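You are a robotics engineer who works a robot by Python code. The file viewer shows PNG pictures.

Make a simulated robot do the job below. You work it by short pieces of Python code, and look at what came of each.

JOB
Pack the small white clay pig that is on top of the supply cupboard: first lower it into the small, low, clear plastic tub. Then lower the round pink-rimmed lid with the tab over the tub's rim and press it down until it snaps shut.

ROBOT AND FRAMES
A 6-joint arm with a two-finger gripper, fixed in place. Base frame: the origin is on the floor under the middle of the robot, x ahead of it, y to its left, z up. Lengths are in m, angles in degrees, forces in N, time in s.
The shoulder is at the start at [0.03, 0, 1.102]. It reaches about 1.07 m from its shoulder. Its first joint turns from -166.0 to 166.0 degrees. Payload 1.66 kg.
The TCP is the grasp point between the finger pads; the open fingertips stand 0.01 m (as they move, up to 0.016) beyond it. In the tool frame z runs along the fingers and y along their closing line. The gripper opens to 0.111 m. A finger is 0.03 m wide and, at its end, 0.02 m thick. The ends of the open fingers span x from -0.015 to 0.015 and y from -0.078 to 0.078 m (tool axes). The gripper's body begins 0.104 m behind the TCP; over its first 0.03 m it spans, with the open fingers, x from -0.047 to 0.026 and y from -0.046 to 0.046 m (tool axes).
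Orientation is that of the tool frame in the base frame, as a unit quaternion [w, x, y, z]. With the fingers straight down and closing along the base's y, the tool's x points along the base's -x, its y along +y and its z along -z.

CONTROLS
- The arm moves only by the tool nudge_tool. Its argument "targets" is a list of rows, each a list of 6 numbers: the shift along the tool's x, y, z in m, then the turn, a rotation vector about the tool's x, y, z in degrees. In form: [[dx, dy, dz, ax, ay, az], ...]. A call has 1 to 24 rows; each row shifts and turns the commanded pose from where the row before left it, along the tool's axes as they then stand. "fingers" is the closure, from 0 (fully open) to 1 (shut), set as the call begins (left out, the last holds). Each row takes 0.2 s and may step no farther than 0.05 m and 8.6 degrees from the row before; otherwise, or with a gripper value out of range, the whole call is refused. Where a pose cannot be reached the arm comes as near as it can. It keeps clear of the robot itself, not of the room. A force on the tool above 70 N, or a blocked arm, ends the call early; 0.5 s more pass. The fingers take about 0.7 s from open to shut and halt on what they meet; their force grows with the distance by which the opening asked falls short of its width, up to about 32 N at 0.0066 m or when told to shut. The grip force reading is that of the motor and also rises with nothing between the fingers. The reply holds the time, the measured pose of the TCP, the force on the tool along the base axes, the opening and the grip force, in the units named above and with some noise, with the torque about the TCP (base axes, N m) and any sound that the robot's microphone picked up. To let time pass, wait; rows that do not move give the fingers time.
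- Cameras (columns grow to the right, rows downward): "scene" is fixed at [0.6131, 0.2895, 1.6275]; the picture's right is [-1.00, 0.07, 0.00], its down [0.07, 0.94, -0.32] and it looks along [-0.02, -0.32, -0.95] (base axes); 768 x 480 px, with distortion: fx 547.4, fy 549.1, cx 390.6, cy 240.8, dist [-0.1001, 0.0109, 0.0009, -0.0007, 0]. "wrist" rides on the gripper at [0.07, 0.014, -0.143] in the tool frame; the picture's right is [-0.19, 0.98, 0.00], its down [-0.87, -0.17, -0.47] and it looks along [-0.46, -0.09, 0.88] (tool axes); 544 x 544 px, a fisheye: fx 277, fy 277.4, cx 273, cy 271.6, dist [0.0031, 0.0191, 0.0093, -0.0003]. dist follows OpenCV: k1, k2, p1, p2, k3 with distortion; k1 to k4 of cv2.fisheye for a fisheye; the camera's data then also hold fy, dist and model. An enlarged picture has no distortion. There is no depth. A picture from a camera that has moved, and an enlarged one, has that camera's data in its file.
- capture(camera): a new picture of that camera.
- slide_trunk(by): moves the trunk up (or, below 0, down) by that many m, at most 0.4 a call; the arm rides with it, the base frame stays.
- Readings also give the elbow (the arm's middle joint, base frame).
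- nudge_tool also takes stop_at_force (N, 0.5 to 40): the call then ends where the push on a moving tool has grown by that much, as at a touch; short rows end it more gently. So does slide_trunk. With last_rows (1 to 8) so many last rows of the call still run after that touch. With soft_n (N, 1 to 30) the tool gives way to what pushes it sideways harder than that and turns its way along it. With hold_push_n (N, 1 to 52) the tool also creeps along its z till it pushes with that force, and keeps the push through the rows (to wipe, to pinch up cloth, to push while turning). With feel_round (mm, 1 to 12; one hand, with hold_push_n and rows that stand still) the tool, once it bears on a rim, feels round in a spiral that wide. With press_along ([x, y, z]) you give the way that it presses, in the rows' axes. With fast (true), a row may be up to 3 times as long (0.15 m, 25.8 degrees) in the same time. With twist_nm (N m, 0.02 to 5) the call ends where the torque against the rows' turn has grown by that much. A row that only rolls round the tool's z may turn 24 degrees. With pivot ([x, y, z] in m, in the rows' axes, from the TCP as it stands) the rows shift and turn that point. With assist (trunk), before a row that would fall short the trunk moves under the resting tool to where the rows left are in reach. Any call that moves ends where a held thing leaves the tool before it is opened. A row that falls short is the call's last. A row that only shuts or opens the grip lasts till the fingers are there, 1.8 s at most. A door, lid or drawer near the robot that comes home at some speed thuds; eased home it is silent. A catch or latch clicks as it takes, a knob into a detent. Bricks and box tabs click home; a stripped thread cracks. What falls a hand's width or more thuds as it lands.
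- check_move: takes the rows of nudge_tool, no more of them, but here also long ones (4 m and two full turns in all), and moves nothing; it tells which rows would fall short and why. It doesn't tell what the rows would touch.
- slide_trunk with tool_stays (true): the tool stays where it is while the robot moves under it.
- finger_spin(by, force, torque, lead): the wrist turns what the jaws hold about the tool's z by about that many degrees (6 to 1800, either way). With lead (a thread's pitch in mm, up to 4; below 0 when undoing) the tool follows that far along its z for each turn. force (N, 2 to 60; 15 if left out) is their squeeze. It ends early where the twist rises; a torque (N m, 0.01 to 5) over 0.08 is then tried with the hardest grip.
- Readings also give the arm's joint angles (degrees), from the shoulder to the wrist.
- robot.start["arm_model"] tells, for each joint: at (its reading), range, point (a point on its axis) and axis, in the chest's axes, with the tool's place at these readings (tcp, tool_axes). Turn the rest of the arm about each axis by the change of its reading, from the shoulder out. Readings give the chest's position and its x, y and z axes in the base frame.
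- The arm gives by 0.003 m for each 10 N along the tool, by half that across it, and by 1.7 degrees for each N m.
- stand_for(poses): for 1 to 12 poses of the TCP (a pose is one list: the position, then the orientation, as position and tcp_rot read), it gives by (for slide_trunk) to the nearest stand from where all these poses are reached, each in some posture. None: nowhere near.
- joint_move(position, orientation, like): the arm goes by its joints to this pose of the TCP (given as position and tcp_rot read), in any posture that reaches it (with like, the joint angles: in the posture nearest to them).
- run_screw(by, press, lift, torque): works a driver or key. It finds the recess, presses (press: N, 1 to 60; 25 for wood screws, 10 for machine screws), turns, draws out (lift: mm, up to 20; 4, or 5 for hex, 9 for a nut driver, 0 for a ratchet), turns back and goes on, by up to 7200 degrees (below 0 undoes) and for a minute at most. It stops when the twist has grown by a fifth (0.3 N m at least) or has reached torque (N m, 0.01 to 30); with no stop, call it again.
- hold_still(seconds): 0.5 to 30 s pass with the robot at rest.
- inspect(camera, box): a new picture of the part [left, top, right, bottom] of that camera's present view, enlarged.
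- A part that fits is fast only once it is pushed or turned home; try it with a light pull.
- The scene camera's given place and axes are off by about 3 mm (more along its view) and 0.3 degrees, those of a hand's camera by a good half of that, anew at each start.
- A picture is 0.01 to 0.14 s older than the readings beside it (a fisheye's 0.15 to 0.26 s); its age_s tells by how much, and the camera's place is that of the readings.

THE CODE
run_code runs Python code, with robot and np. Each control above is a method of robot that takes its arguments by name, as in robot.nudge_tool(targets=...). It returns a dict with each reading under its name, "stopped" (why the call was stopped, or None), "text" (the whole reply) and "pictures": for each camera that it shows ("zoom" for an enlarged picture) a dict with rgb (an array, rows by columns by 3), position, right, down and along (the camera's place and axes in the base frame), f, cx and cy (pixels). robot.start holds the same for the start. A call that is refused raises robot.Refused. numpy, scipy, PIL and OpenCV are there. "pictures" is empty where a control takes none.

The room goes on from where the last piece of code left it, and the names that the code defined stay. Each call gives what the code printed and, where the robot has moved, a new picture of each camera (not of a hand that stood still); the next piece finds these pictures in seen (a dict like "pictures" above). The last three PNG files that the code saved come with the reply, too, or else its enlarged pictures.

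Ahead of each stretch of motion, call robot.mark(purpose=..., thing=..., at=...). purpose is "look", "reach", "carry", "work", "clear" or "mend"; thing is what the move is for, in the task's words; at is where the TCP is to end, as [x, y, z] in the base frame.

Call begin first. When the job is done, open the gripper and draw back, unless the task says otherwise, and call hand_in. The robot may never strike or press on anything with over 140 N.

Request:
begin()

```text
The code runs in /workdir/runs/start0.
t: 0.0
position: [0.4527, 0.0198, 1.0581]
tcp_rot: [0.0, 0.0, 1.0, 0.0]
wrist_force: [0.7, -0.6, -0.6]
wrist_torque: [-0.03, 0.02, 0.01]
gripper_width: 0.111
grasp_force: 0.1
joint angles: [-2.8, 3.2, 0.0, 119.1, 0.0, 90.0, 2.8]
elbow: [0.0497, -0.0001, 1.4785]
trunk travel left (down, up): [-0.1, 0.49]
chest position: [0.0012, 0.0001, 1.1024]
chest axes: [[1.0, -0.0002, 0.0], [0.0002, 1.0, 0.0], [0.0, 0.0, 1.0]]
at 0 s; pictures: scene, wrist
```

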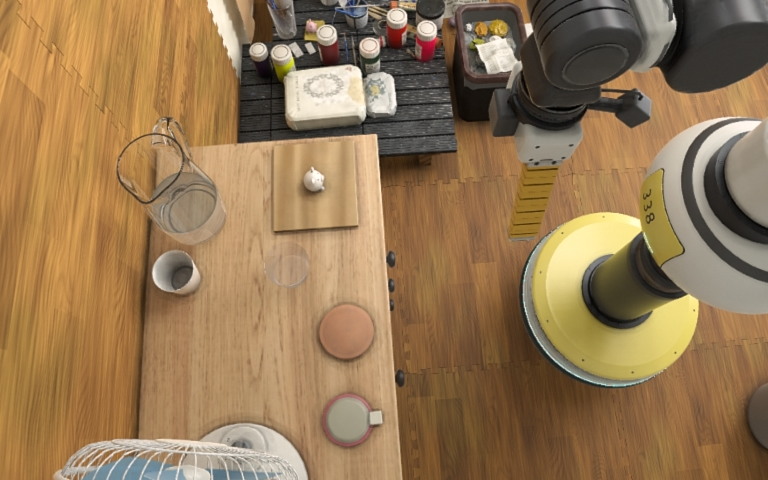

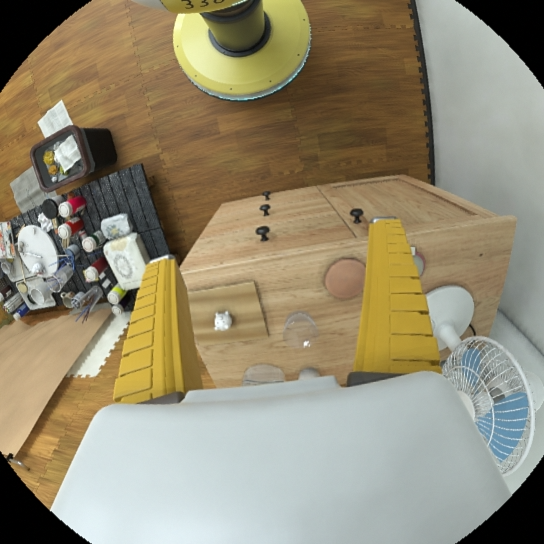

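```python
import numpy as np, cv2
from PIL import Image
print(robot.start.keys())
for k,v in robot.start['pictures'].items():
    print(k,{a:b for a,b in v.items() if a!='rgb'})
print(robot.start['arm_model'])
Z={}
for n,b in dict(pig=[274,140,354,220],tub=[248,225,328,305],lid=[312,380,392,460]).items():
    r=robot.inspect(camera='scene',box=b)
    Z[n]=r['pictures']['zoom']
    print({a:b for a,b in Z[n].items() if a!='rgb'},Z[n]['rgb'].shape)
    Image.fromarray(Z[n]['rgb']).save(f'{n}.png')
```

```text
dict_keys(['stopped', 'text', 't', 'position', 'tcp_rot', 'wrist_force', 'wrist_torque', 'gripper_width', 'grasp_force', 'joint angles', 'elbow', 'trunk travel left (down, up)', 'chest position', 'chest axes', 'pictures', 'arm_model'])
scene {'position': array([0.6131, 0.2895, 1.6275]), 'right': array([-0.9976,  0.0697,  0.    ]), 'down': array([ 0.0659,  0.9435, -0.3246]), 'along': array([-0.0226, -0.3238, -0.9458]), 'f': 547.4, 'cx': 390.6, 'cy': 240.8, 'fy': 549.1, 'dist': array([-0.1001,  0.0109,  0.0009, -0.0007,  0.    ]), 'model': 'radial', 'age_s': 0.08}
wrist {'position': array([0.3811, 0.0341, 1.201 ]), 'right': array([ 1.896e-01,  9.818e-01, -1.000e-04]), 'down': array([ 0.8655, -0.1671,  0.4721]), 'along': array([ 0.4636, -0.0896, -0.8815]), 'f': 277.0, 'cx': 273.0, 'cy': 271.6, 'fy': 277.4, 'dist': array([ 0.0031,  0.0191,  0.0093, -0.0003]), 'model': 'fisheye', 'age_s': 0.157}
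{'at': [-2.78, 3.18, 0.0, 119.11, 0.0, 90.0, 2.79], 'range': [[-164.0, 164.0], [-52.0, 84.0], [0.0, 0.0], [28.0, 167.0], [-164.0, 164.0], [-115.0, 115.0], [-172.0, 172.0]], 'point': [[0.03, 0.0, -0.1675], [0.03, 0.0, 0.0], [0.0362, 0.0003, 0.1121], [0.0507, 0.001, 0.3738], [0.3523, 0.0156, 0.2057], [0.4522, 0.0205, 0.2057], [0.4522, 0.0205, 0.1407]], 'axis': [[0.0, 0.0, -1.0], [0.0, 0.0, 0.0], [0.0, 0.0, 0.0], [0.0, 0.0, 0.0], [0.9988, 0.0485, 0.0], [-0.0485, 0.9988, -0.0001], [0.0, -0.0001, -1.0]], 'slides': [False, False, False, False, False, False, False], 'tcp': [0.4522, 0.0205, -0.0442], 'tool_axes': [[-1.0, 0.0001, 0.0], [0.0002, 1.0, -0.0001], [0.0, -0.0001, -1.0]]}
{'position': array([0.6131, 0.2895, 1.6275]), 'right': array([-0.9976,  0.0697,  0.    ]), 'down': array([ 0.0659,  0.9435, -0.3246]), 'along': array([-0.0226, -0.3238, -0.9458]), 'f': 3259.0, 'cx': 842.9, 'cy': 603.2, 'age_s': 0.08} (480, 768, 3)
{'position': array([0.6131, 0.2895, 1.6275]), 'right': array([-0.9976,  0.0697,  0.    ]), 'down': array([ 0.0659,  0.9435, -0.3246]), 'along': array([-0.0226, -0.3238, -0.9458]), 'f': 3269.8, 'cx': 1000.1, 'cy': 95.0, 'age_s': 0.08} (480, 768, 3)
{'position': array([0.6131, 0.2895, 1.6275]), 'right': array([-0.9976,  0.0697,  0.    ]), 'down': array([ 0.0659,  0.9435, -0.3246]), 'along': array([-0.0226, -0.3238, -0.9458]), 'f': 3175.4, 'cx': 611.3, 'cy': -809.7, 'age_s': 0.08} (480, 768, 3)
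at 0 s; pictures: pig.png, tub.png, lid.png
```

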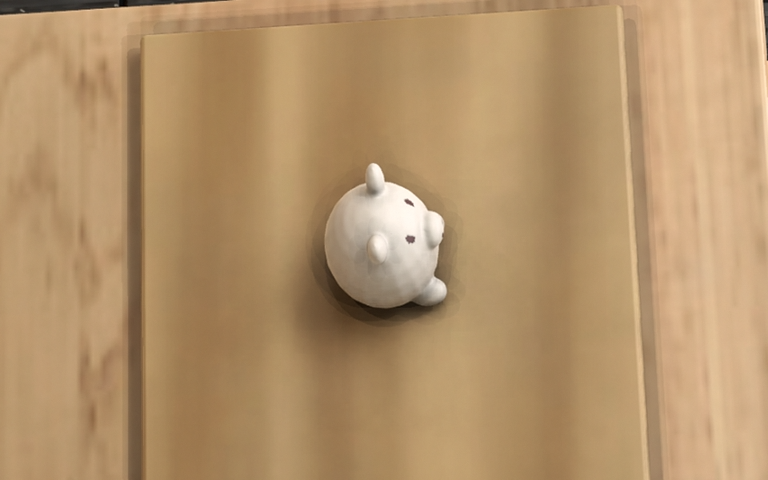

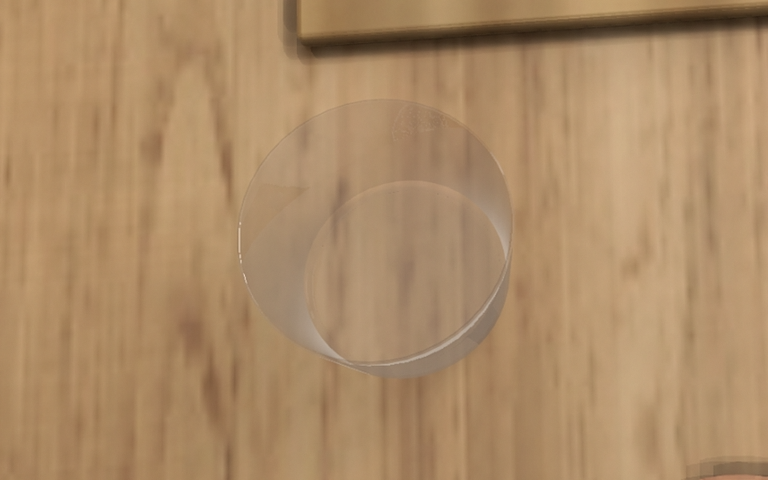

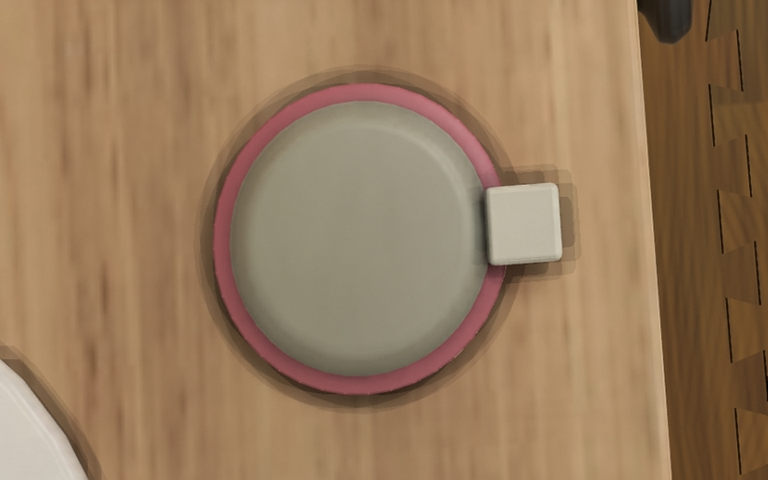

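```python
W={}
for n,b in dict(pig=[180,275,280,375],tub=[262,295,342,375],lid=[320,205,450,315]).items():
    r=robot.inspect(camera='wrist',box=b)
    W[n]=r['pictures']['zoom']
    print({a:b for a,b in W[n].items() if a!='rgb'},W[n]['rgb'].shape)
    Image.fromarray(W[n]['rgb']).save(f'w{n}.png')
```

```text
{'position': array([0.3811, 0.0341, 1.201 ]), 'right': array([ 1.896e-01,  9.818e-01, -1.000e-04]), 'down': array([ 0.8655, -0.1671,  0.4721]), 'along': array([ 0.4636, -0.0896, -0.8815]), 'f': 1380.5, 'cx': 506.1, 'cy': -17.3, 'age_s': 0.157} (544, 544, 3)
{'position': array([0.3811, 0.0341, 1.201 ]), 'right': array([ 1.896e-01,  9.818e-01, -1.000e-04]), 'down': array([ 0.8655, -0.1671,  0.4721]), 'along': array([ 0.4636, -0.0896, -0.8815]), 'f': 1730.6, 'cx': 77.1, 'cy': -146.9, 'age_s': 0.157} (544, 544, 3)
{'position': array([0.3811, 0.0341, 1.201 ]), 'right': array([ 1.896e-01,  9.818e-01, -1.000e-04]), 'down': array([ 0.8655, -0.1671,  0.4721]), 'along': array([ 0.4636, -0.0896, -0.8815]), 'f': 933.3, 'cx': -160.2, 'cy': 318.8, 'age_s': 0.157} (544, 544, 3)
at 0 s; pictures: wpig.png, wtub.png, wlid.png
```

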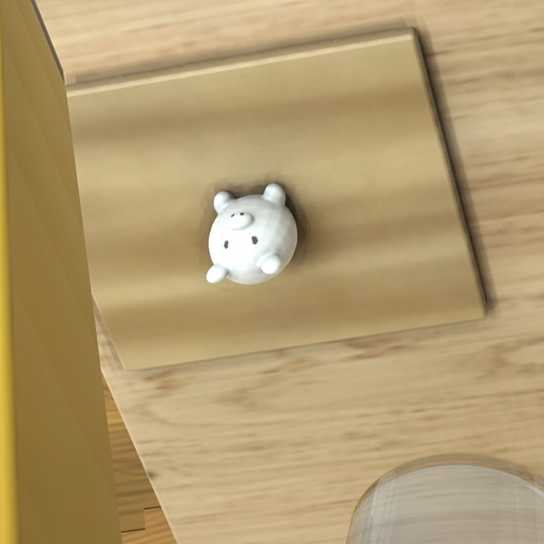

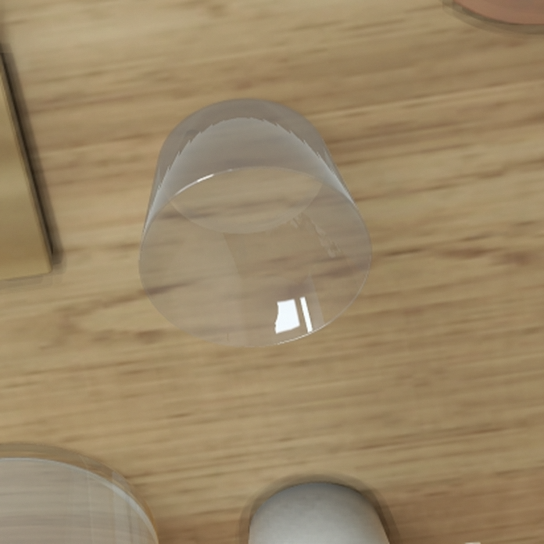

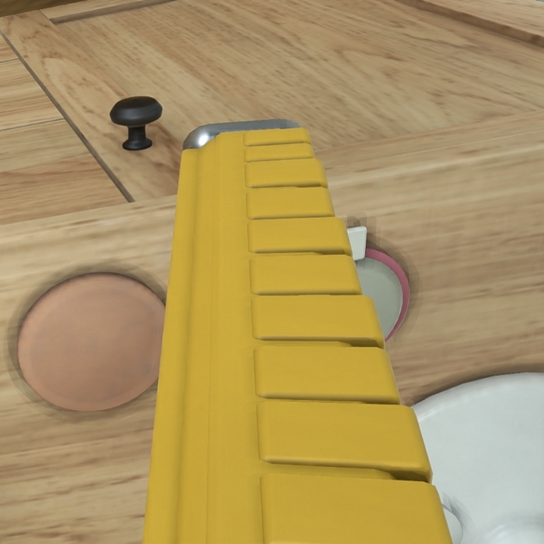

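```python
from scipy.spatial.transform import Rotation as Rot
from scipy.optimize import least_squares
def ray(p,u,v):
    f=p['f']; fy=p.get('fy',f)
    if 'dist' in p:
        K=np.array([[f,0,p['cx']],[0,fy,p['cy']],[0,0,1.]])
        pt=np.array([[[u,v]]],float)
        if p['model']=='fisheye': x,y=cv2.fisheye.undistortPoints(pt,K,np.array(p['dist']))[0,0]
        else: x,y=cv2.undistortPoints(pt,K,np.array(p['dist']))[0,0]
    else: x=(u-p['cx'])/f; y=(v-p['cy'])/fy
    d=x*np.array(p['right'])+y*np.array(p['down'])+np.array(p['along'])
    return np.array(p['position']),d/np.linalg.norm(d)
def proj(p,X):
    X=np.atleast_2d(X)-p['position']
    c=np.stack([X@p['right'],X@p['down'],X@p['along']],1)
    f=p['f']; fy=p.get('fy',f)
    if 'dist' in p:
        K=np.array([[f,0,p['cx']],[0,fy,p['cy']],[0,0,1.]])
        if p['model']=='fisheye': return cv2.fisheye.projectPoints(c[:,None,:],np.zeros(3),np.zeros(3),K,np.array(p['dist']))[0][:,0]
        return cv2.projectPoints(c,np.zeros(3),np.zeros(3),K,np.array(p['dist']))[0][:,0]
    return np.stack([c[:,0]/c[:,2]*f+p['cx'],c[:,1]/c[:,2]*fy+p['cy']],1)
def onz(p,u,v,z):
    o,d=ray(p,u,v); return o+d*(z-o[2])/d[2]
def tri(*obs):
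    A=np.zeros((3,3));b=np.zeros(3);R=[ray(*o) for o in obs]
    for o,d in R:
        M=np.eye(3)-np.outer(d,d);A+=M;b+=M@o
    X=np.linalg.solve(A,b)
    return X.round(4),[round(float(np.linalg.norm(np.cross(X-o,d))),4) for o,d in R]
np.set_printoptions(suppress=True,precision=4)
print('eye1',tri((Z['pig'],409,202),(W['pig'],226,244)))
print('eye2',tri((Z['pig'],410,239),(W['pig'],254,240)))
print('ear1',tri((Z['pig'],374,176),(W['pig'],216,274)))
print('ear2',tri((Z['pig'],377,248),(W['pig'],270,264)))
print('body',tri((Z['pig'],381,245),(W['pig'],253,239)))
print('foot',tri((Z['pig'],433,291),(W['pig'],274,194)))
print('board corner',tri((Z['tub'],301,37),(W['pig'],484,316)))
print('board corner',tri((Z['pig'],143,37),(W['pig'],126,369)))
print('tub top',tri((Z['tub'],376,232),(W['tub'],255,256)))
print('tub bot',tri((Z['tub'],406,279),(W['tub'],246,167)))
print('tab',tri((Z['lid'],562,259),(W['lid'],366,227)),tri((Z['lid'],492,265),(W['lid'],364,260)))
S0=robot.start['pictures']
print('coaster',tri((S0['scene'],346,331),(S0['wrist'],346,278)))
```

```text
eye1 (array([ 0.7117, -0.1446,  0.7555]), [0.0015, 0.0015])
eye2 (array([ 0.7117, -0.1327,  0.7555]), [0.0016, 0.0016])
ear1 (array([ 0.7209, -0.1504,  0.762 ]), [0.0014, 0.0014])
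ear2 (array([ 0.7208, -0.1277,  0.761 ]), [0.0015, 0.0015])
body (array([ 0.7221, -0.1385,  0.7408]), [0.0017, 0.0017])
foot (array([ 0.7081, -0.127 ,  0.7308]), [0.0017, 0.0017])
board corner (array([ 0.796 , -0.0544,  0.724 ]), [0.0022, 0.0022])
board corner (array([ 0.7963, -0.2229,  0.7241]), [0.0016, 0.0016])
tub top (array([0.7672, 0.0201, 0.7645]), [0.0018, 0.0018])
tub bot (array([0.7667, 0.021 , 0.7195]), [0.0017, 0.0017])
tab (array([0.6277, 0.2816, 0.7262]), [0.0024, 0.0024]) (array([0.6468, 0.2814, 0.7277]), [0.0029, 0.0029])
coaster (array([0.6773, 0.1301, 0.7181]), [0.0012, 0.0012])
at 0 s; pictures: none, as the robot has not moved
```

```python
def fitc(p,pts,z):
    P=np.array([onz(p,u,v,z) for u,v in pts])[:,:2]
    r=least_squares(lambda q:np.linalg.norm(P-q[:2],axis=1)-q[2],[*P.mean(0),.03])
    return r.x,np.abs(r.fun).max()
ts=[(239,245),(385,99),(513,220),(370,365),(270,156),(480,140),(270,314),(470,322)]
tw=[(139,262),(372,255),(245,167),(258,346),(175,193),(170,318),(335,320)]
for z in (.76,.7645,.77): print(z,fitc(Z['tub'],ts,z),fitc(W['tub'],tw,z))
bs=[(306,283),(410,181),(505,270),(405,377),(335,210),(478,205),(470,350)]
bw=[(245,99),(160,160),(330,158),(245,233),(190,215),(305,213)]
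for z in (.715,.72): print(z,fitc(Z['tub'],bs,z),fitc(W['tub'],bw,z))
ls=[(214,245),(360,83),(360,395),(255,131),(258,351),(465,350),(466,128)]
for z in (.715,.72,.725): print(z,fitc(Z['lid'],ls,z))
r=robot.inspect(camera='scene',box=[470,130,600,260]);F=r['pictures']['zoom'];Image.fromarray(F['rgb']).save('f.png')
r=robot.inspect(camera='wrist',box=[200,297,246,343]);W['pig2']=r['pictures']['zoom'];Image.fromarray(W['pig2']['rgb']).save('wp2.png')
r=robot.inspect(camera='scene',box=[294,160,334,200]);Z['pig2']=r['pictures']['zoom'];Image.fromarray(Z['pig2']['rgb']).save('sp2.png')
```

```text
0.76 (array([0.767 , 0.0197, 0.0378]), np.float64(0.0009228063343723267)) (array([0.7735, 0.0185, 0.0386]), np.float64(0.0005081313785140901))
0.7645 (array([0.7662, 0.0211, 0.0376]), np.float64(0.0009180194425808461)) (array([0.7695, 0.0187, 0.0382]), np.float64(0.0005029463647546056))
0.77 (array([0.7652, 0.0228, 0.0374]), np.float64(0.0009121687973139003)) (array([0.7646, 0.0188, 0.0377]), np.float64(0.0004966091256721136))
0.715 (array([0.7669, 0.0208, 0.0293]), np.float64(0.0005926279981812513)) (array([0.7714, 0.0194, 0.0298]), np.float64(0.000932886858973133))
0.72 (array([0.7661, 0.0222, 0.0291]), np.float64(0.0005893807213213781)) (array([0.7674, 0.0196, 0.0295]), np.float64(0.0009232892574673468))
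0.715 (array([0.6803, 0.2736, 0.0404]), np.float64(0.0004846063744036594))
0.72 (array([0.6799, 0.2736, 0.0402]), np.float64(0.0004819509970416247))
0.725 (array([0.6796, 0.2737, 0.04  ]), np.float64(0.00047929561972350626))
at 0 s; pictures: f.png, wp2.png, sp2.png
```

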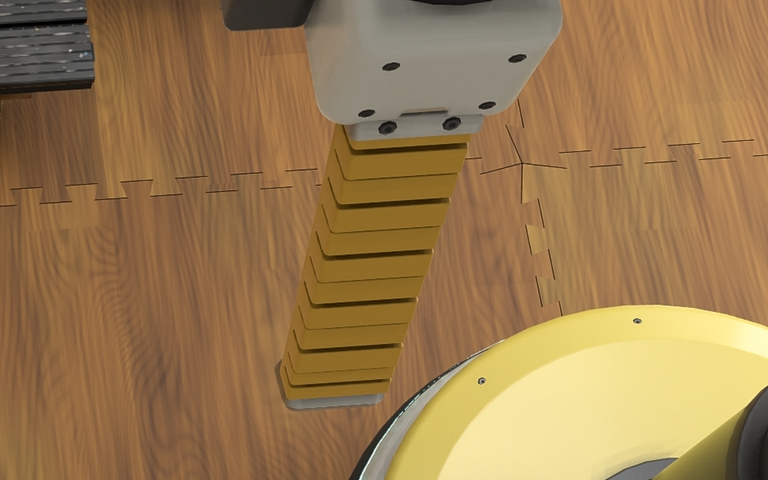

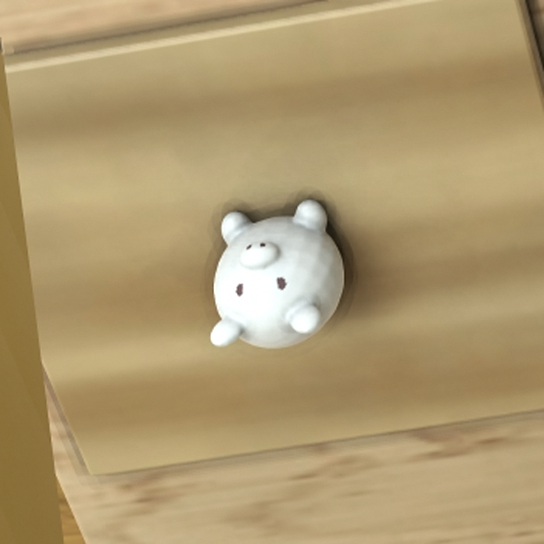

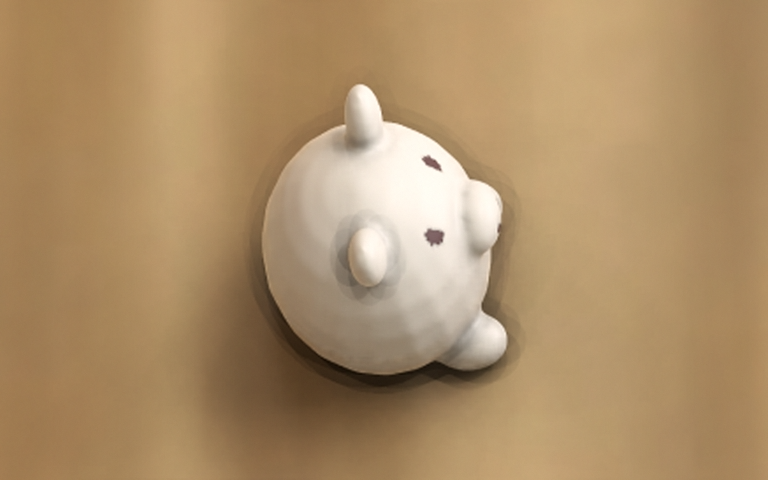

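```python
for n,b in dict(tr=[355,200,415,260],tl=[132,238,192,298]).items():
    r=robot.inspect(camera='wrist',box=b);W[n]=r['pictures']['zoom'];Image.fromarray(W[n]['rgb']).save(n+'.png')
r=robot.inspect(camera='scene',box=[500,212,548,250]);F2=r['pictures']['zoom'];Image.fromarray(F2['rgb']).save('f2.png')
print(W['pig2']['f'],Z['pig2']['f'])
for n,a,b in [('ear1 tip',(361,90),(216,340)),('ear2 tip',(366,246),(304,322)),('ear1 base',(364,142),(237,325)),('snout',(490,214),(258,250)),('body',(376,248),(279,283))]:
    print(n,tri((Z['pig2'],*a),(W['pig2'],*b)))
```

```text
2029.4 6525.3
ear1 tip (array([ 0.7205, -0.1522,  0.7649]), [0.0014, 0.0014])
ear2 tip (array([ 0.7206, -0.1277,  0.7629]), [0.0012, 0.0012])
ear1 base (array([ 0.7211, -0.1472,  0.7588]), [0.0017, 0.0017])
snout (array([ 0.7039, -0.1382,  0.7497]), [0.0013, 0.0013])
body (array([ 0.7219, -0.1382,  0.7415]), [0.0018, 0.0018])
at 0 s; pictures: tr.png, tl.png, f2.png
```

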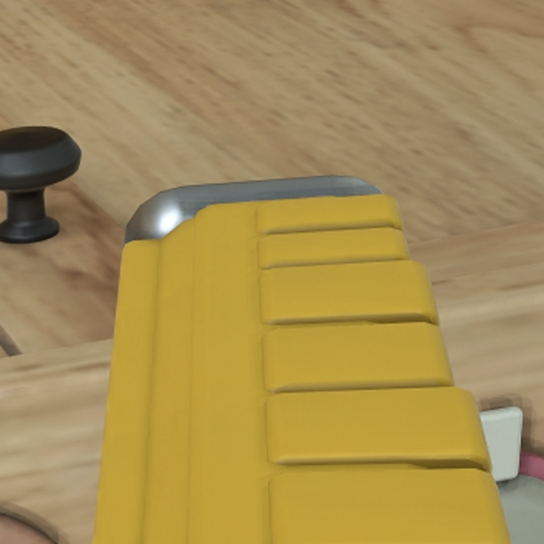

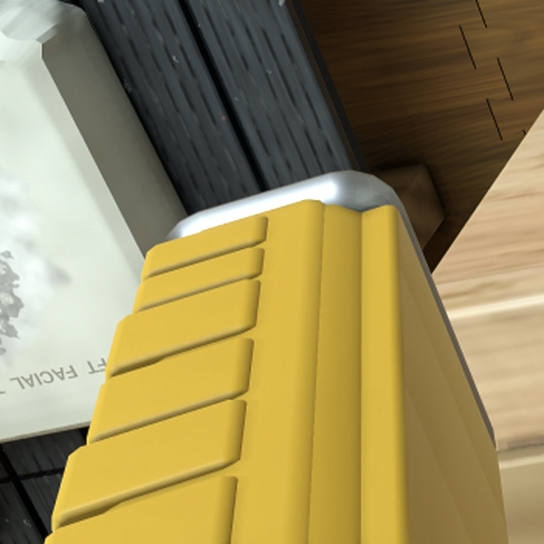

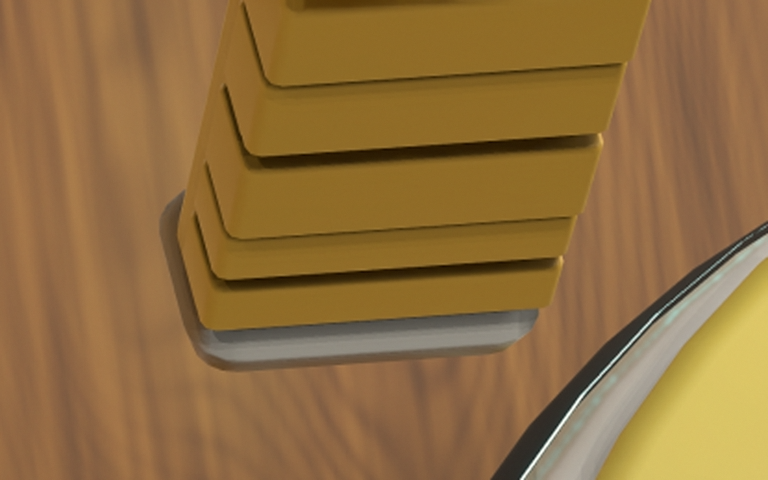

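```python
def Rq(q): return Rot.from_quat([q[1],q[2],q[3],q[0]])
def qR(R): q=R.as_quat(); return [q[3],q[0],q[1],q[2]]
st=robot.start
def intool(p,r,u,v,x):
    o,d=ray(p,u,v); R=Rq(r['tcp_rot']); o=R.inv().apply(o-np.array(r['position'])); d=R.inv().apply(d)
    return o+d*(x-o[0])/d[0]
for u,v in [(124,240),(135,210),(160,190),(250,181),(345,177),(382,193),(400,197),(97,540),(528,540)]:
    print('R',u,v,intool(W['tr'],st,u,v,.015),intool(W['tr'],st,u,v,.013))
for u,v in [(400,207),(380,180),(345,171),(190,214),(168,238),(148,250)]:
    print('L',u,v,intool(W['tl'],st,u,v,.015))
for u,v in [(355,371),(440,371),(369,225),(399,220),(195,388),(115,402)]:
    print('full',intool(S0['wrist'],st,u,v,.015))
def down(yaw): return Rot.from_euler('z',yaw,degrees=True)*Rq([0,0,1,0])
for yaw in (0,90,-90):
    poses=[[*p,*qR(down(yaw))] for p in ([.722,-.138,.77],[.767,.02,.76],[.68,.274,.725],[.767,.02,.85])]
    r=robot.stand_for(poses=poses); print(yaw,r['text'])
```

```text
R 124 240 [0.015  0.0597 0.0029] [0.013  0.0613 0.0081]
R 135 210 [0.015  0.0624 0.0088] [0.013  0.0641 0.0141]
R 160 190 [0.015  0.0654 0.0122] [0.013  0.0672 0.0176]
R 250 181 [0.015  0.0717 0.0105] [0.013  0.0737 0.0159]
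R 345 177 [0.015  0.0777 0.0077] [0.013 0.08  0.013]
R 382 193 [0.015  0.0785 0.003 ] [0.013  0.0808 0.0082]
R 400 197 [0.015  0.0792 0.0016] [0.013  0.0815 0.0067]
R 97 540 [ 0.015   0.044  -0.0417] [ 0.013   0.045  -0.0381]
R 528 540 [ 0.015   0.0637 -0.0493] [ 0.013   0.0654 -0.0459]
L 400 207 [ 0.015  -0.0564  0.0016]
L 380 180 [ 0.015  -0.0605  0.0083]
L 345 171 [ 0.015  -0.0648  0.0119]
L 190 214 [ 0.015  -0.0771  0.0084]
L 168 238 [ 0.015  -0.077   0.0039]
L 148 250 [ 0.015  -0.0779  0.0021]
full [ 0.015   0.0248 -0.0968]
full [ 0.015   0.0461 -0.1032]
full [0.015  0.0587 0.0009]
full [0.015  0.0779 0.0017]
full [ 0.015  -0.0187 -0.096 ]
full [ 0.015  -0.045  -0.1011]
0 by: -0.1
90 by: -0.1
-90 by: -0.1
at 0 s; pictures: scene, wrist
```

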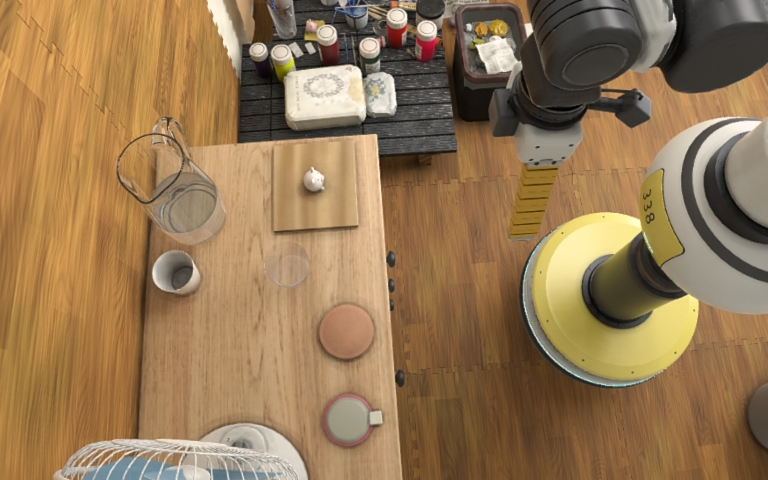

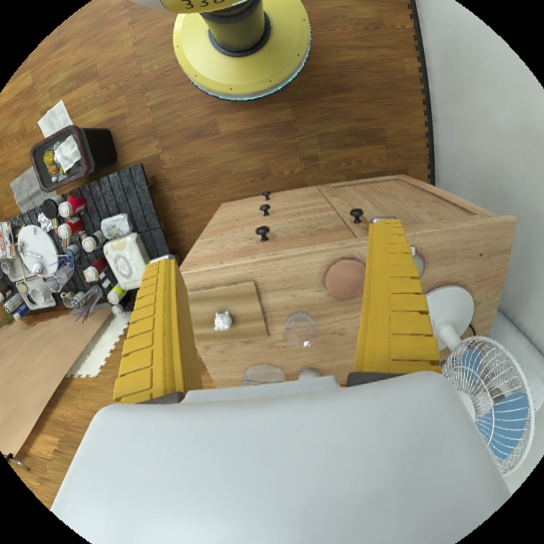

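```python
from scipy.spatial.transform import Slerp
def rows_to(p0,R0,poses):
    rows=[];p=np.array(p0,float);R=R0
    for q,Q in poses:
        rows.append([*R.inv().apply(np.array(q)-p),*(R.inv()*Q).as_rotvec(degrees=True)]);p=np.array(q,float);R=Q
    return [[float(x) for x in r] for r in rows]
Rpig=Rot.from_euler('x',20,degrees=True)*down(90)
print(Rpig.as_matrix())
p0=np.array(st['position']);R0=Rq(st['tcp_rot'])
ax=Rpig.apply([0,0,1]);C=np.array([.7212,-.1385,.7415])
pg=C-ax*(.020+.016)
plan=[(pg-ax*.08,Rpig),(pg,Rpig),(pg+[0,0,.08],Rpig),([.767,.01,.85],Rpig),([.767,.01,.77],Rpig),([.767,.01,.85],Rpig),([.68,.274,.82],down(0)),([.68,.274,.73],down(0)),([.68,.274,.83],down(0)),([.767,.02,.83],down(0)),([.767,.02,.77],down(0))]
print(robot.check_move(targets=rows_to(p0,R0,plan))['text'])
r=robot.inspect(camera='scene',box=[40,380,400,480]);Z['fan']=r['pictures']['zoom'];Image.fromarray(Z['fan']['rgb']).save('fan.png')
r=robot.inspect(camera='wrist',box=[400,280,544,490]);W['fan']=r['pictures']['zoom'];Image.fromarray(W['fan']['rgb']).save('wfan.png')
```

```text
[[-0.     -1.     -0.    ]
 [-0.9397  0.      0.342 ]
 [-0.342   0.     -0.9397]]
every row is in reach
at 0 s; pictures: scene, wrist, fan.png, wfan.png
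```

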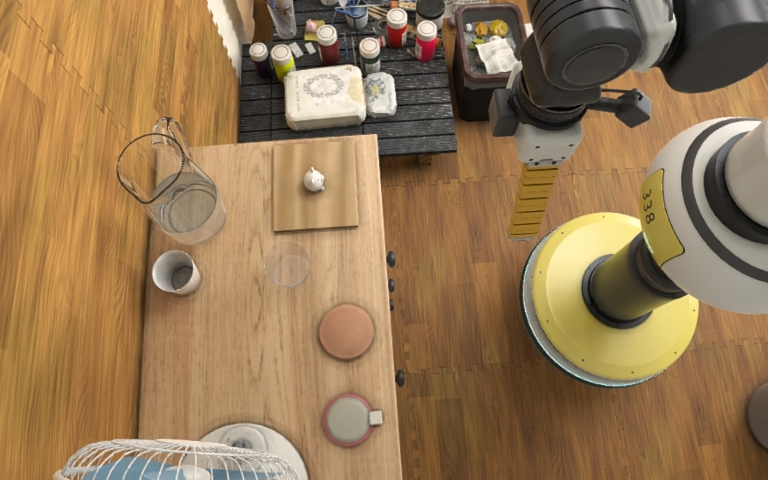

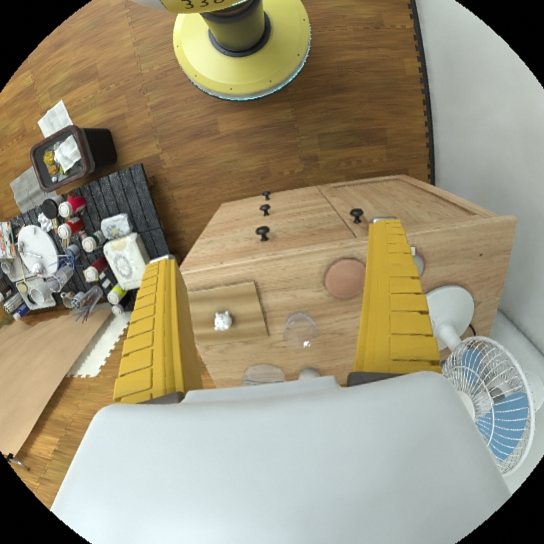

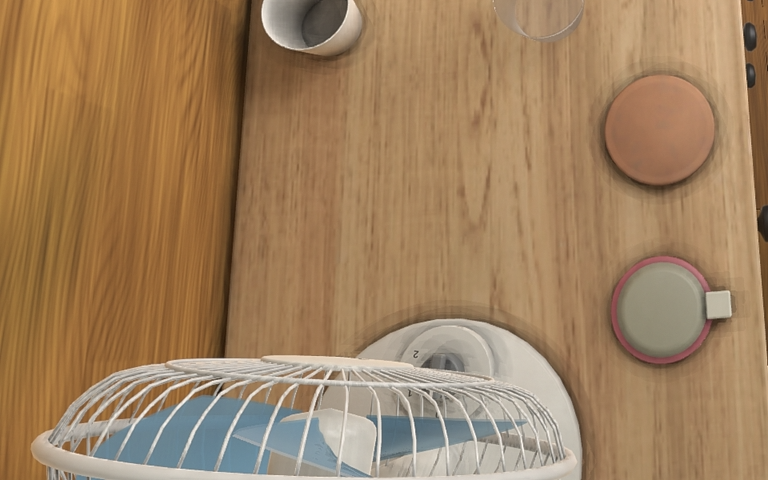

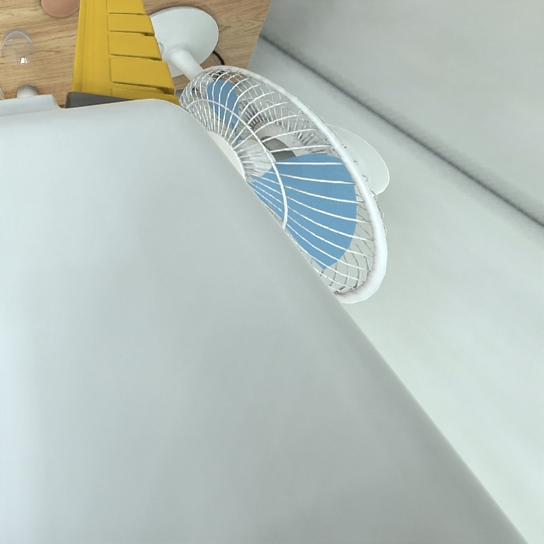

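```python
print('hub',tri((Z['fan'],337,361),(W['fan'],222,160)))
for z in (.95,1.0,1.05): print(z,onz(Z['fan'],578,465,z),onz(Z['fan'],33,445,z),onz(Z['fan'],337,361,z),onz(Z['fan'],540,400,z))
cmd=dict(p=np.array([.4524,.0202,1.0581]),R=Rq([0,0,1,0]))
def ease(t): return t*t*(3-2*t)
def path(p1,R1,n,via=None,rt=1.0):
    p0,R0=cmd['p'],cmd['R'];sl=Slerp([0,1],Rot.concatenate([R0,R1]));out=[]
    ctrl=[p0]+[np.array(v,float) for v in (via or [])]+[np.array(p1,float)]
    for i in range(1,n+1):
        s=ease(i/n);c=ctrl
        while len(c)>1: c=[a*(1-s)+b*s for a,b in zip(c[:-1],c[1:])]
        out.append((c[0],sl(ease(min(1,i/n/rt)))))
    return out
def brief(r): print({k:r[k] for k in ('t','stopped','position','tcp_rot','wrist_force','wrist_torque','gripper_width','grasp_force')}); 
def run(poses,**kw):
    rows=rows_to(cmd['p'],cmd['R'],poses)
    r=robot.nudge_tool(targets=rows,**kw)
    if r['stopped']: cmd['p']=np.array(r['position']);cmd['R']=Rq(r['tcp_rot'])
    else: cmd['p']=np.array(poses[-1][0],float);cmd['R']=poses[-1][1]
    print(r['text']);print('cmd',cmd['p'],'err',np.array(r['position'])-cmd['p'],(Rq(r['tcp_rot'])*cmd['R'].inv()).as_rotvec(degrees=True))
    return r
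pre=pg-ax*.05
P=path(pre,Rpig,18,via=[pre-ax*.12])
rows=np.array(rows_to(cmd['p'],cmd['R'],P));print(np.linalg.norm(rows[:,:3],axis=1).max(),np.linalg.norm(rows[:,3:],axis=1).max())
print(robot.check_move(targets=rows.tolist())['text'])
robot.mark(purpose='reach',thing='small white clay pig',at=pre.tolist())
r1=run(P,fingers=0.8)
```

```text
hub (array([0.8398, 0.2934, 0.9824]), [0.0006, 0.0006])
0.95 [0.7138 0.3574 0.95  ] [1.0205 0.3257 0.95  ] [0.8516 0.293  0.95  ] [0.7348 0.3221 0.95  ]
1.0 [0.7064 0.3524 1.    ] [0.9904 0.323  1.    ] [0.834  0.2928 1.    ] [0.7258 0.3197 1.    ]
1.05 [0.6989 0.3474 1.05  ] [0.9603 0.3204 1.05  ] [0.8164 0.2925 1.05  ] [0.7168 0.3173 1.05  ]
0.0415625028454072 7.61253831944748
every row is in reach
t: 4.0
position: [0.7221, -0.1676, 0.8211]
tcp_rot: [-0.123, 0.697, -0.696, -0.12]
wrist_force: [0.2, -0.3, -0.2]
wrist_torque: [0.01, 0.05, -0.03]
gripper_width: 0.0228
grasp_force: 2.1
joint angles: [20.1, 67.5, 0.0, 123.1, 18.8, 96.6, -109.1]
elbow: [0.3569, -0.1179, 1.243]
joints allow a turn about the tool's z of: [280.0, -60.0]
trunk travel left (down, up): [-0.1, 0.49]
chest position: [0.0013, 0.0001, 1.1024]
chest axes: [[1.0, 0.0, -0.0001], [0.0, 1.0, 0.0], [0.0001, 0.0, 1.0]]
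cmd [ 0.7212 -0.1679  0.8223] err [ 0.0009  0.0003 -0.0012] [-0.2094 -0.2535  0.0376]
at 4 s; pictures: scene, wrist
```

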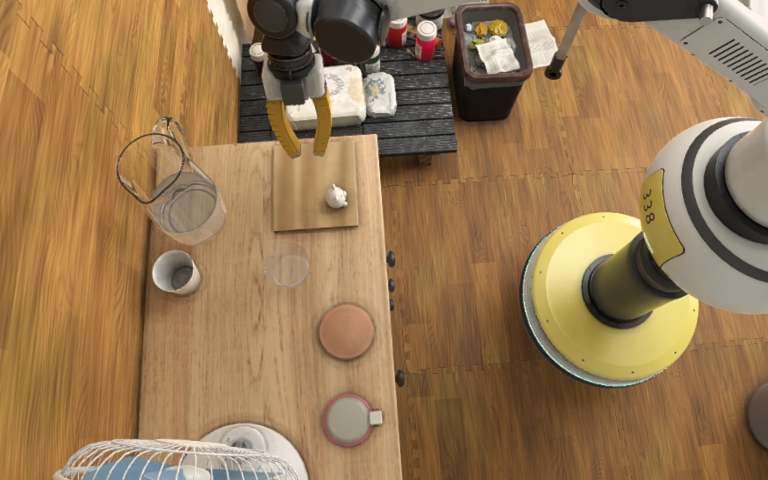

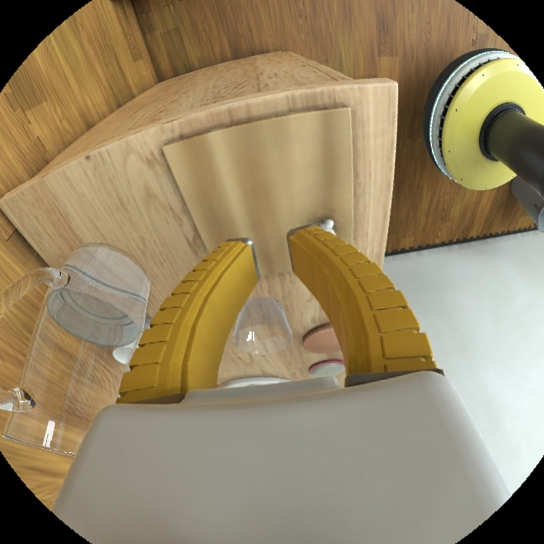

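```python
s1=dict(seen)
def zoom(cam,box,name):
    p=robot.inspect(camera=cam,box=[int(b) for b in box])['pictures']['zoom'];Image.fromarray(p['rgb']).save(name+'.png');return p
Z['pig3']=zoom('scene',[316,176,356,216],'a')
W['pig3']=zoom('wrist',[285,190,365,270],'b')
Z['fing']=zoom('scene',[255,85,375,205],'c')
d=np.abs(s1['scene']['rgb'].astype(int)-S0['scene']['rgb'].astype(int)).mean(2)
for n,(a,b,c,e) in dict(tub=(260,238,315,292),lid=(318,388,388,450),coaster=(315,300,378,362),board=(270,200,320,235),cup=(150,248,205,298)).items(): print(n,d[b:e,a:c].mean(),d[b:e,a:c].max())
```

```text
tub 10.859034792368126 43.0
lid 2.9483870967741934 10.666666666666666
coaster 5.9706434545144225 13.666666666666666
board 17.337333333333333 49.666666666666664
cup 5.0784242424242425 27.0
at 4 s; pictures: a.png, b.png, c.png
```

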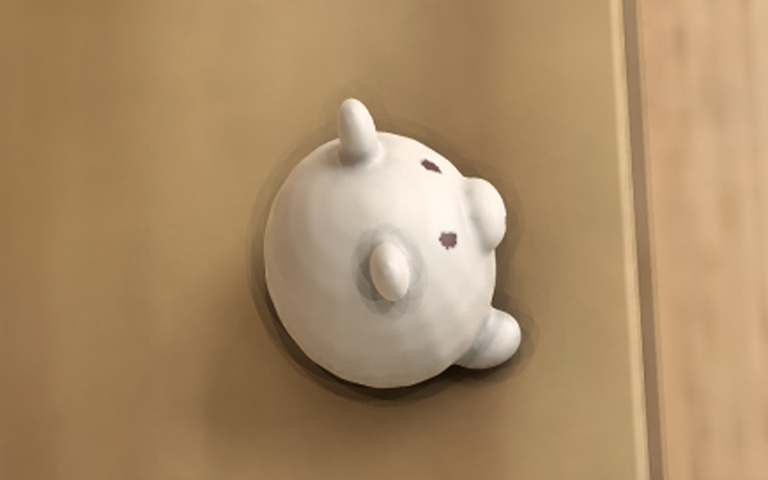

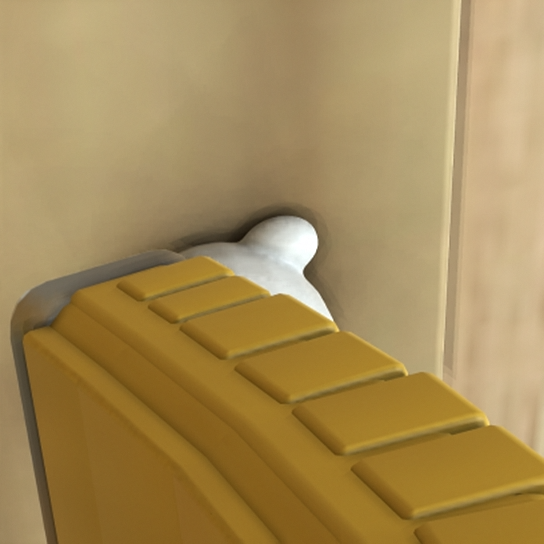

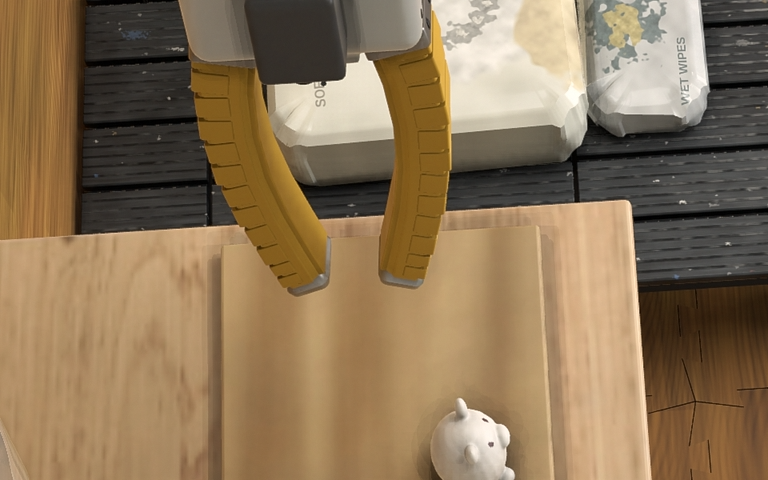

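```python
for n,old,new,z in [('body',(376,248),(381,260),.7415),('ear1',(361,90),(352,104),.764),('ear2',(366,246),(388,260),.764),('eye1',(431,163),(430,166),.7555),('eye2',(434,237),(448,240),.7555),('foot',(482,341),(496,336),.7308)]:
    print(n,onz(Z['pig2'],*old,z),onz(Z['pig3'],*new,z))
W['tips']=zoom('wrist',[205,190,345,330],'a')
Z['tips']=zoom('scene',[276,120,340,168],'b')
Z['tub2']=zoom('scene',[248,225,328,305],'c')
```

```text
body [ 0.7216 -0.1363  0.7415] [ 0.6828 -0.1005  0.7415]
ear1 [ 0.7204 -0.1511  0.764 ] [ 0.6843 -0.1153  0.764 ]
ear2 [ 0.7203 -0.1259  0.764 ] [ 0.68   -0.0906  0.764 ]
eye1 [ 0.7114 -0.1428  0.7555] [ 0.6741 -0.1087  0.7555]
eye2 [ 0.7113 -0.1307  0.7555] [ 0.6719 -0.0968  0.7555]
foot [ 0.7074 -0.1249  0.7308] [ 0.6672 -0.0919  0.7308]
at 4 s; pictures: a.png, b.png, c.png
```

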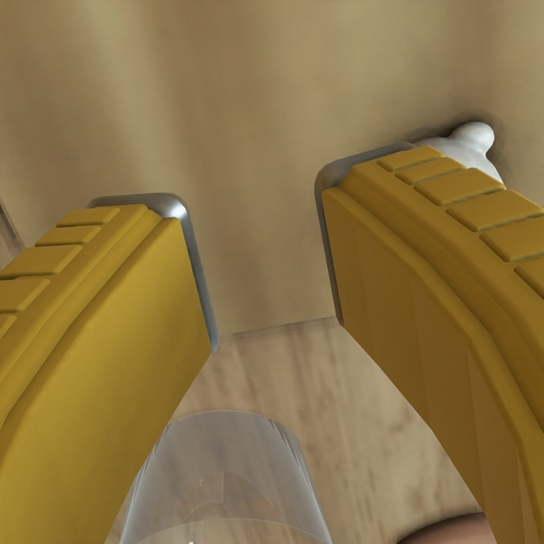

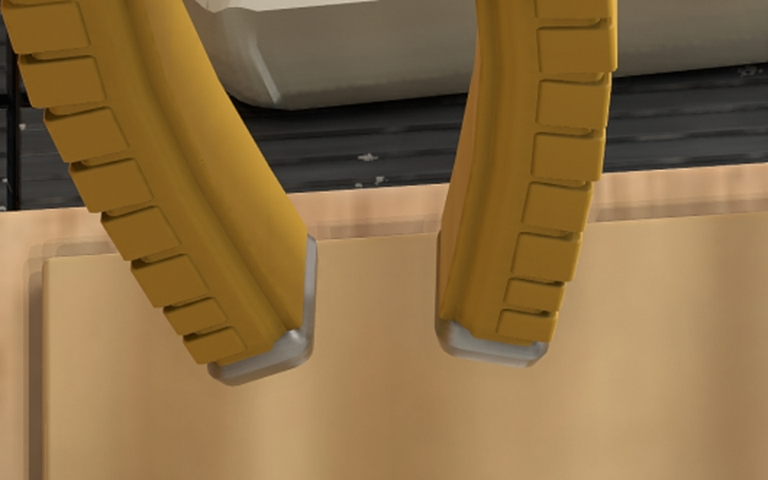

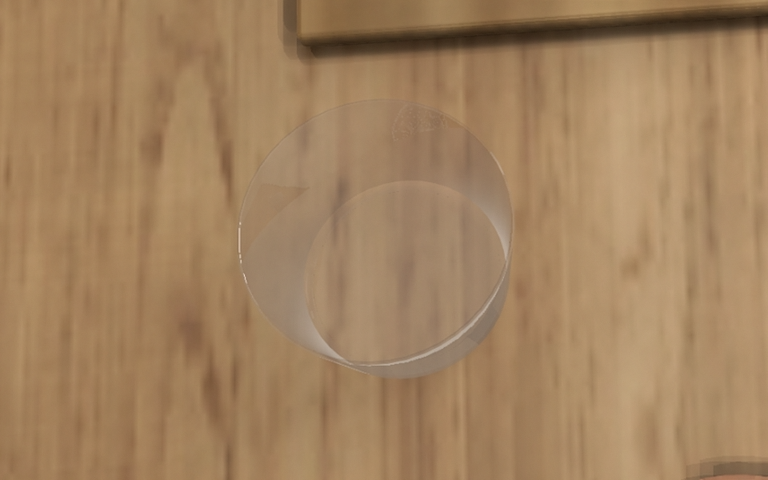

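```python
for u,v in [(308,236),(317,243),(313,355),(303,365),(235,385),(220,380),(208,366),(183,338),(131,265),(72,165),(439,235),(435,322),(440,350),(453,359),(530,366),(546,355),(556,340),(580,260),(603,175)]:
    print('S',u,v,intool(Z['tips'],r1,u,v,-.015),intool(Z['tips'],r1,u,v,.015))
for u,v in [(187,210),(172,194),(100,197),(88,208),(36,243),(0,280),(315,183),(330,162),(400,142),(416,148),(470,168),(540,210)]:
    print('W',u,v,intool(W['tips'],r1,u,v,.015))
for u,v in [(218,345),(339,320)]:
    print('Wb',u,v,intool(W['tips'],r1,u,v,-.015))
print(tri((Z['tips'],300,362),(W['tips'],215,345)))
print('foot',tri((Z['pig3'],496,336),(W['pig3'],290,240)))
print('board corners',tri((s1['scene'],273.5,145.5),(s1['wrist'],164,147)),tri((s1['scene'],354.5,139.5),(s1['wrist'],351,108)))
```

```text
S 308 236 [-0.015  -0.0078 -0.0131] [ 0.015  -0.0127  0.0127]
S 317 243 [-0.015  -0.0065 -0.0115] [ 0.015  -0.0114  0.0144]
S 313 355 [-0.015  -0.0108  0.013 ] [ 0.015  -0.0159  0.0399]
S 303 365 [-0.015  -0.0128  0.0151] [ 0.015  -0.018   0.0421]
S 235 385 [-0.015  -0.0249  0.0186] [ 0.015  -0.0305  0.0458]
S 220 380 [-0.015  -0.0272  0.0173] [ 0.015  -0.033   0.0444]
S 208 366 [-0.015  -0.0287  0.014 ] [ 0.015  -0.0345  0.041 ]
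S 183 338 [-0.015  -0.0318  0.0074] [ 0.015  -0.0378  0.0341]
S 131 265 [-0.015  -0.0376 -0.0092] [ 0.015  -0.0438  0.0168]
S 72 165 [-0.015  -0.0434 -0.031 ] [ 0.015  -0.0498 -0.006 ]
S 439 235 [-0.015   0.0136 -0.0116] [0.015  0.0097 0.0142]
S 435 322 [-0.015   0.0105  0.0073] [0.015  0.0064 0.0339]
S 440 350 [-0.015   0.0105  0.0136] [0.015  0.0064 0.0405]
S 453 359 [-0.015   0.0124  0.0158] [0.015  0.0084 0.0428]
S 530 366 [-0.015   0.0252  0.0184] [0.015  0.0217 0.0455]
S 546 355 [-0.015   0.0282  0.0161] [0.015  0.0248 0.0432]
S 556 340 [-0.015   0.0302  0.0129] [0.015  0.0269 0.0398]
S 580 260 [-0.015   0.0362 -0.0044] [0.015  0.0332 0.0218]
S 603 175 [-0.015   0.0419 -0.0223] [0.015  0.0391 0.0031]
W 187 210 [ 0.015  -0.0081 -0.0003]
W 172 194 [ 0.015  -0.011   0.0077]
W 100 197 [ 0.015  -0.0234  0.0124]
W 88 208 [ 0.015  -0.0248  0.0084]
W 36 243 [ 0.015  -0.0311 -0.0025]
W 0 280 [ 0.015  -0.0341 -0.0139]
W 315 183 [0.015  0.0114 0.0012]
W 330 162 [0.015  0.0141 0.0089]
W 400 142 [0.015  0.0255 0.0121]
W 416 148 [0.015  0.0275 0.0081]
W 470 168 [ 0.015   0.0336 -0.0041]
W 540 210 [ 0.015   0.0391 -0.0225]
Wb 218 345 [-0.015  -0.0103  0.0113]
Wb 339 320 [-0.015   0.0111  0.0128]
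(array([ 0.7342, -0.1478,  0.814 ]), [0.0009, 0.0009])
foot (array([ 0.668 , -0.0996,  0.7127]), [0.0003, 0.0003])
board corners (array([ 0.7945, -0.2203,  0.7268]), [0.0019, 0.0019]) (array([ 0.6459, -0.2212,  0.7278]), [0.0012, 0.0012])
at 4 s; pictures: none, as the robot has not moved
```

```python
Rpig=Rot.from_euler('z',10,degrees=True)*Rot.from_euler('x',20,degrees=True)*down(90)
ax=Rpig.apply([0,0,1]);C=np.array([.6825,-.1022,.7425])
pre=C-ax*(.0335+.025)
robot.mark(purpose='reach',thing='small white clay pig',at=pre.tolist())
r2=run(path(pre,Rpig,6,via=[pre-ax*.025]))
```

```text
t: 5.6
position: [0.6857, -0.1231, 0.7967]
tcp_rot: [-0.113, 0.754, -0.633, -0.133]
wrist_force: [0.3, 0.5, -0.4]
wrist_torque: [-0.01, 0.0, -0.01]
gripper_width: 0.0228
grasp_force: 1.9
joint angles: [17.2, 65.4, 0.0, 130.9, 18.2, 98.9, -115.8]
elbow: [0.3563, -0.1016, 1.2618]
joints allow a turn about the tool's z of: [280.0, -50.0]
trunk travel left (down, up): [-0.1, 0.49]
chest position: [0.0014, 0.0002, 1.1024]
chest axes: [[1.0, 0.0, -0.0002], [0.0, 1.0, -0.0001], [0.0002, 0.0001, 1.0]]
cmd [ 0.686  -0.1219  0.7975] err [-0.0003 -0.0012 -0.0008] [ 0.1233 -0.0962 -0.0489]
at 6 s; pictures: scene, wrist
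```

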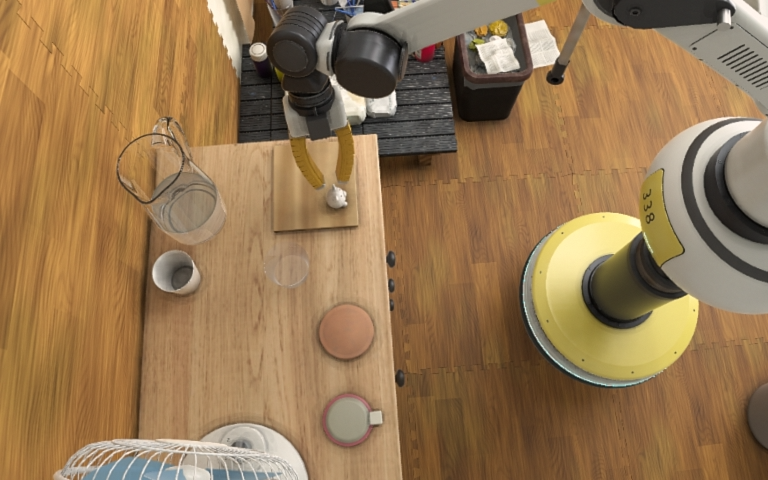

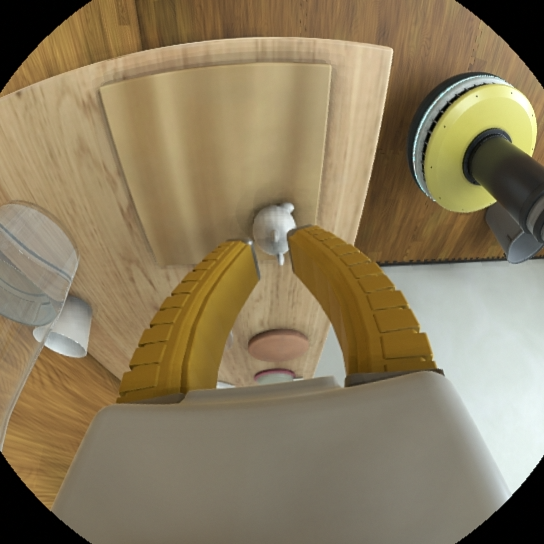

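```python
s2=dict(seen)
W['p4']=zoom('wrist',[225,215,325,315],'a')
Z['p4']=zoom('scene',[306,156,366,216],'b')
```

```text
at 6 s; pictures: a.png, b.png
```

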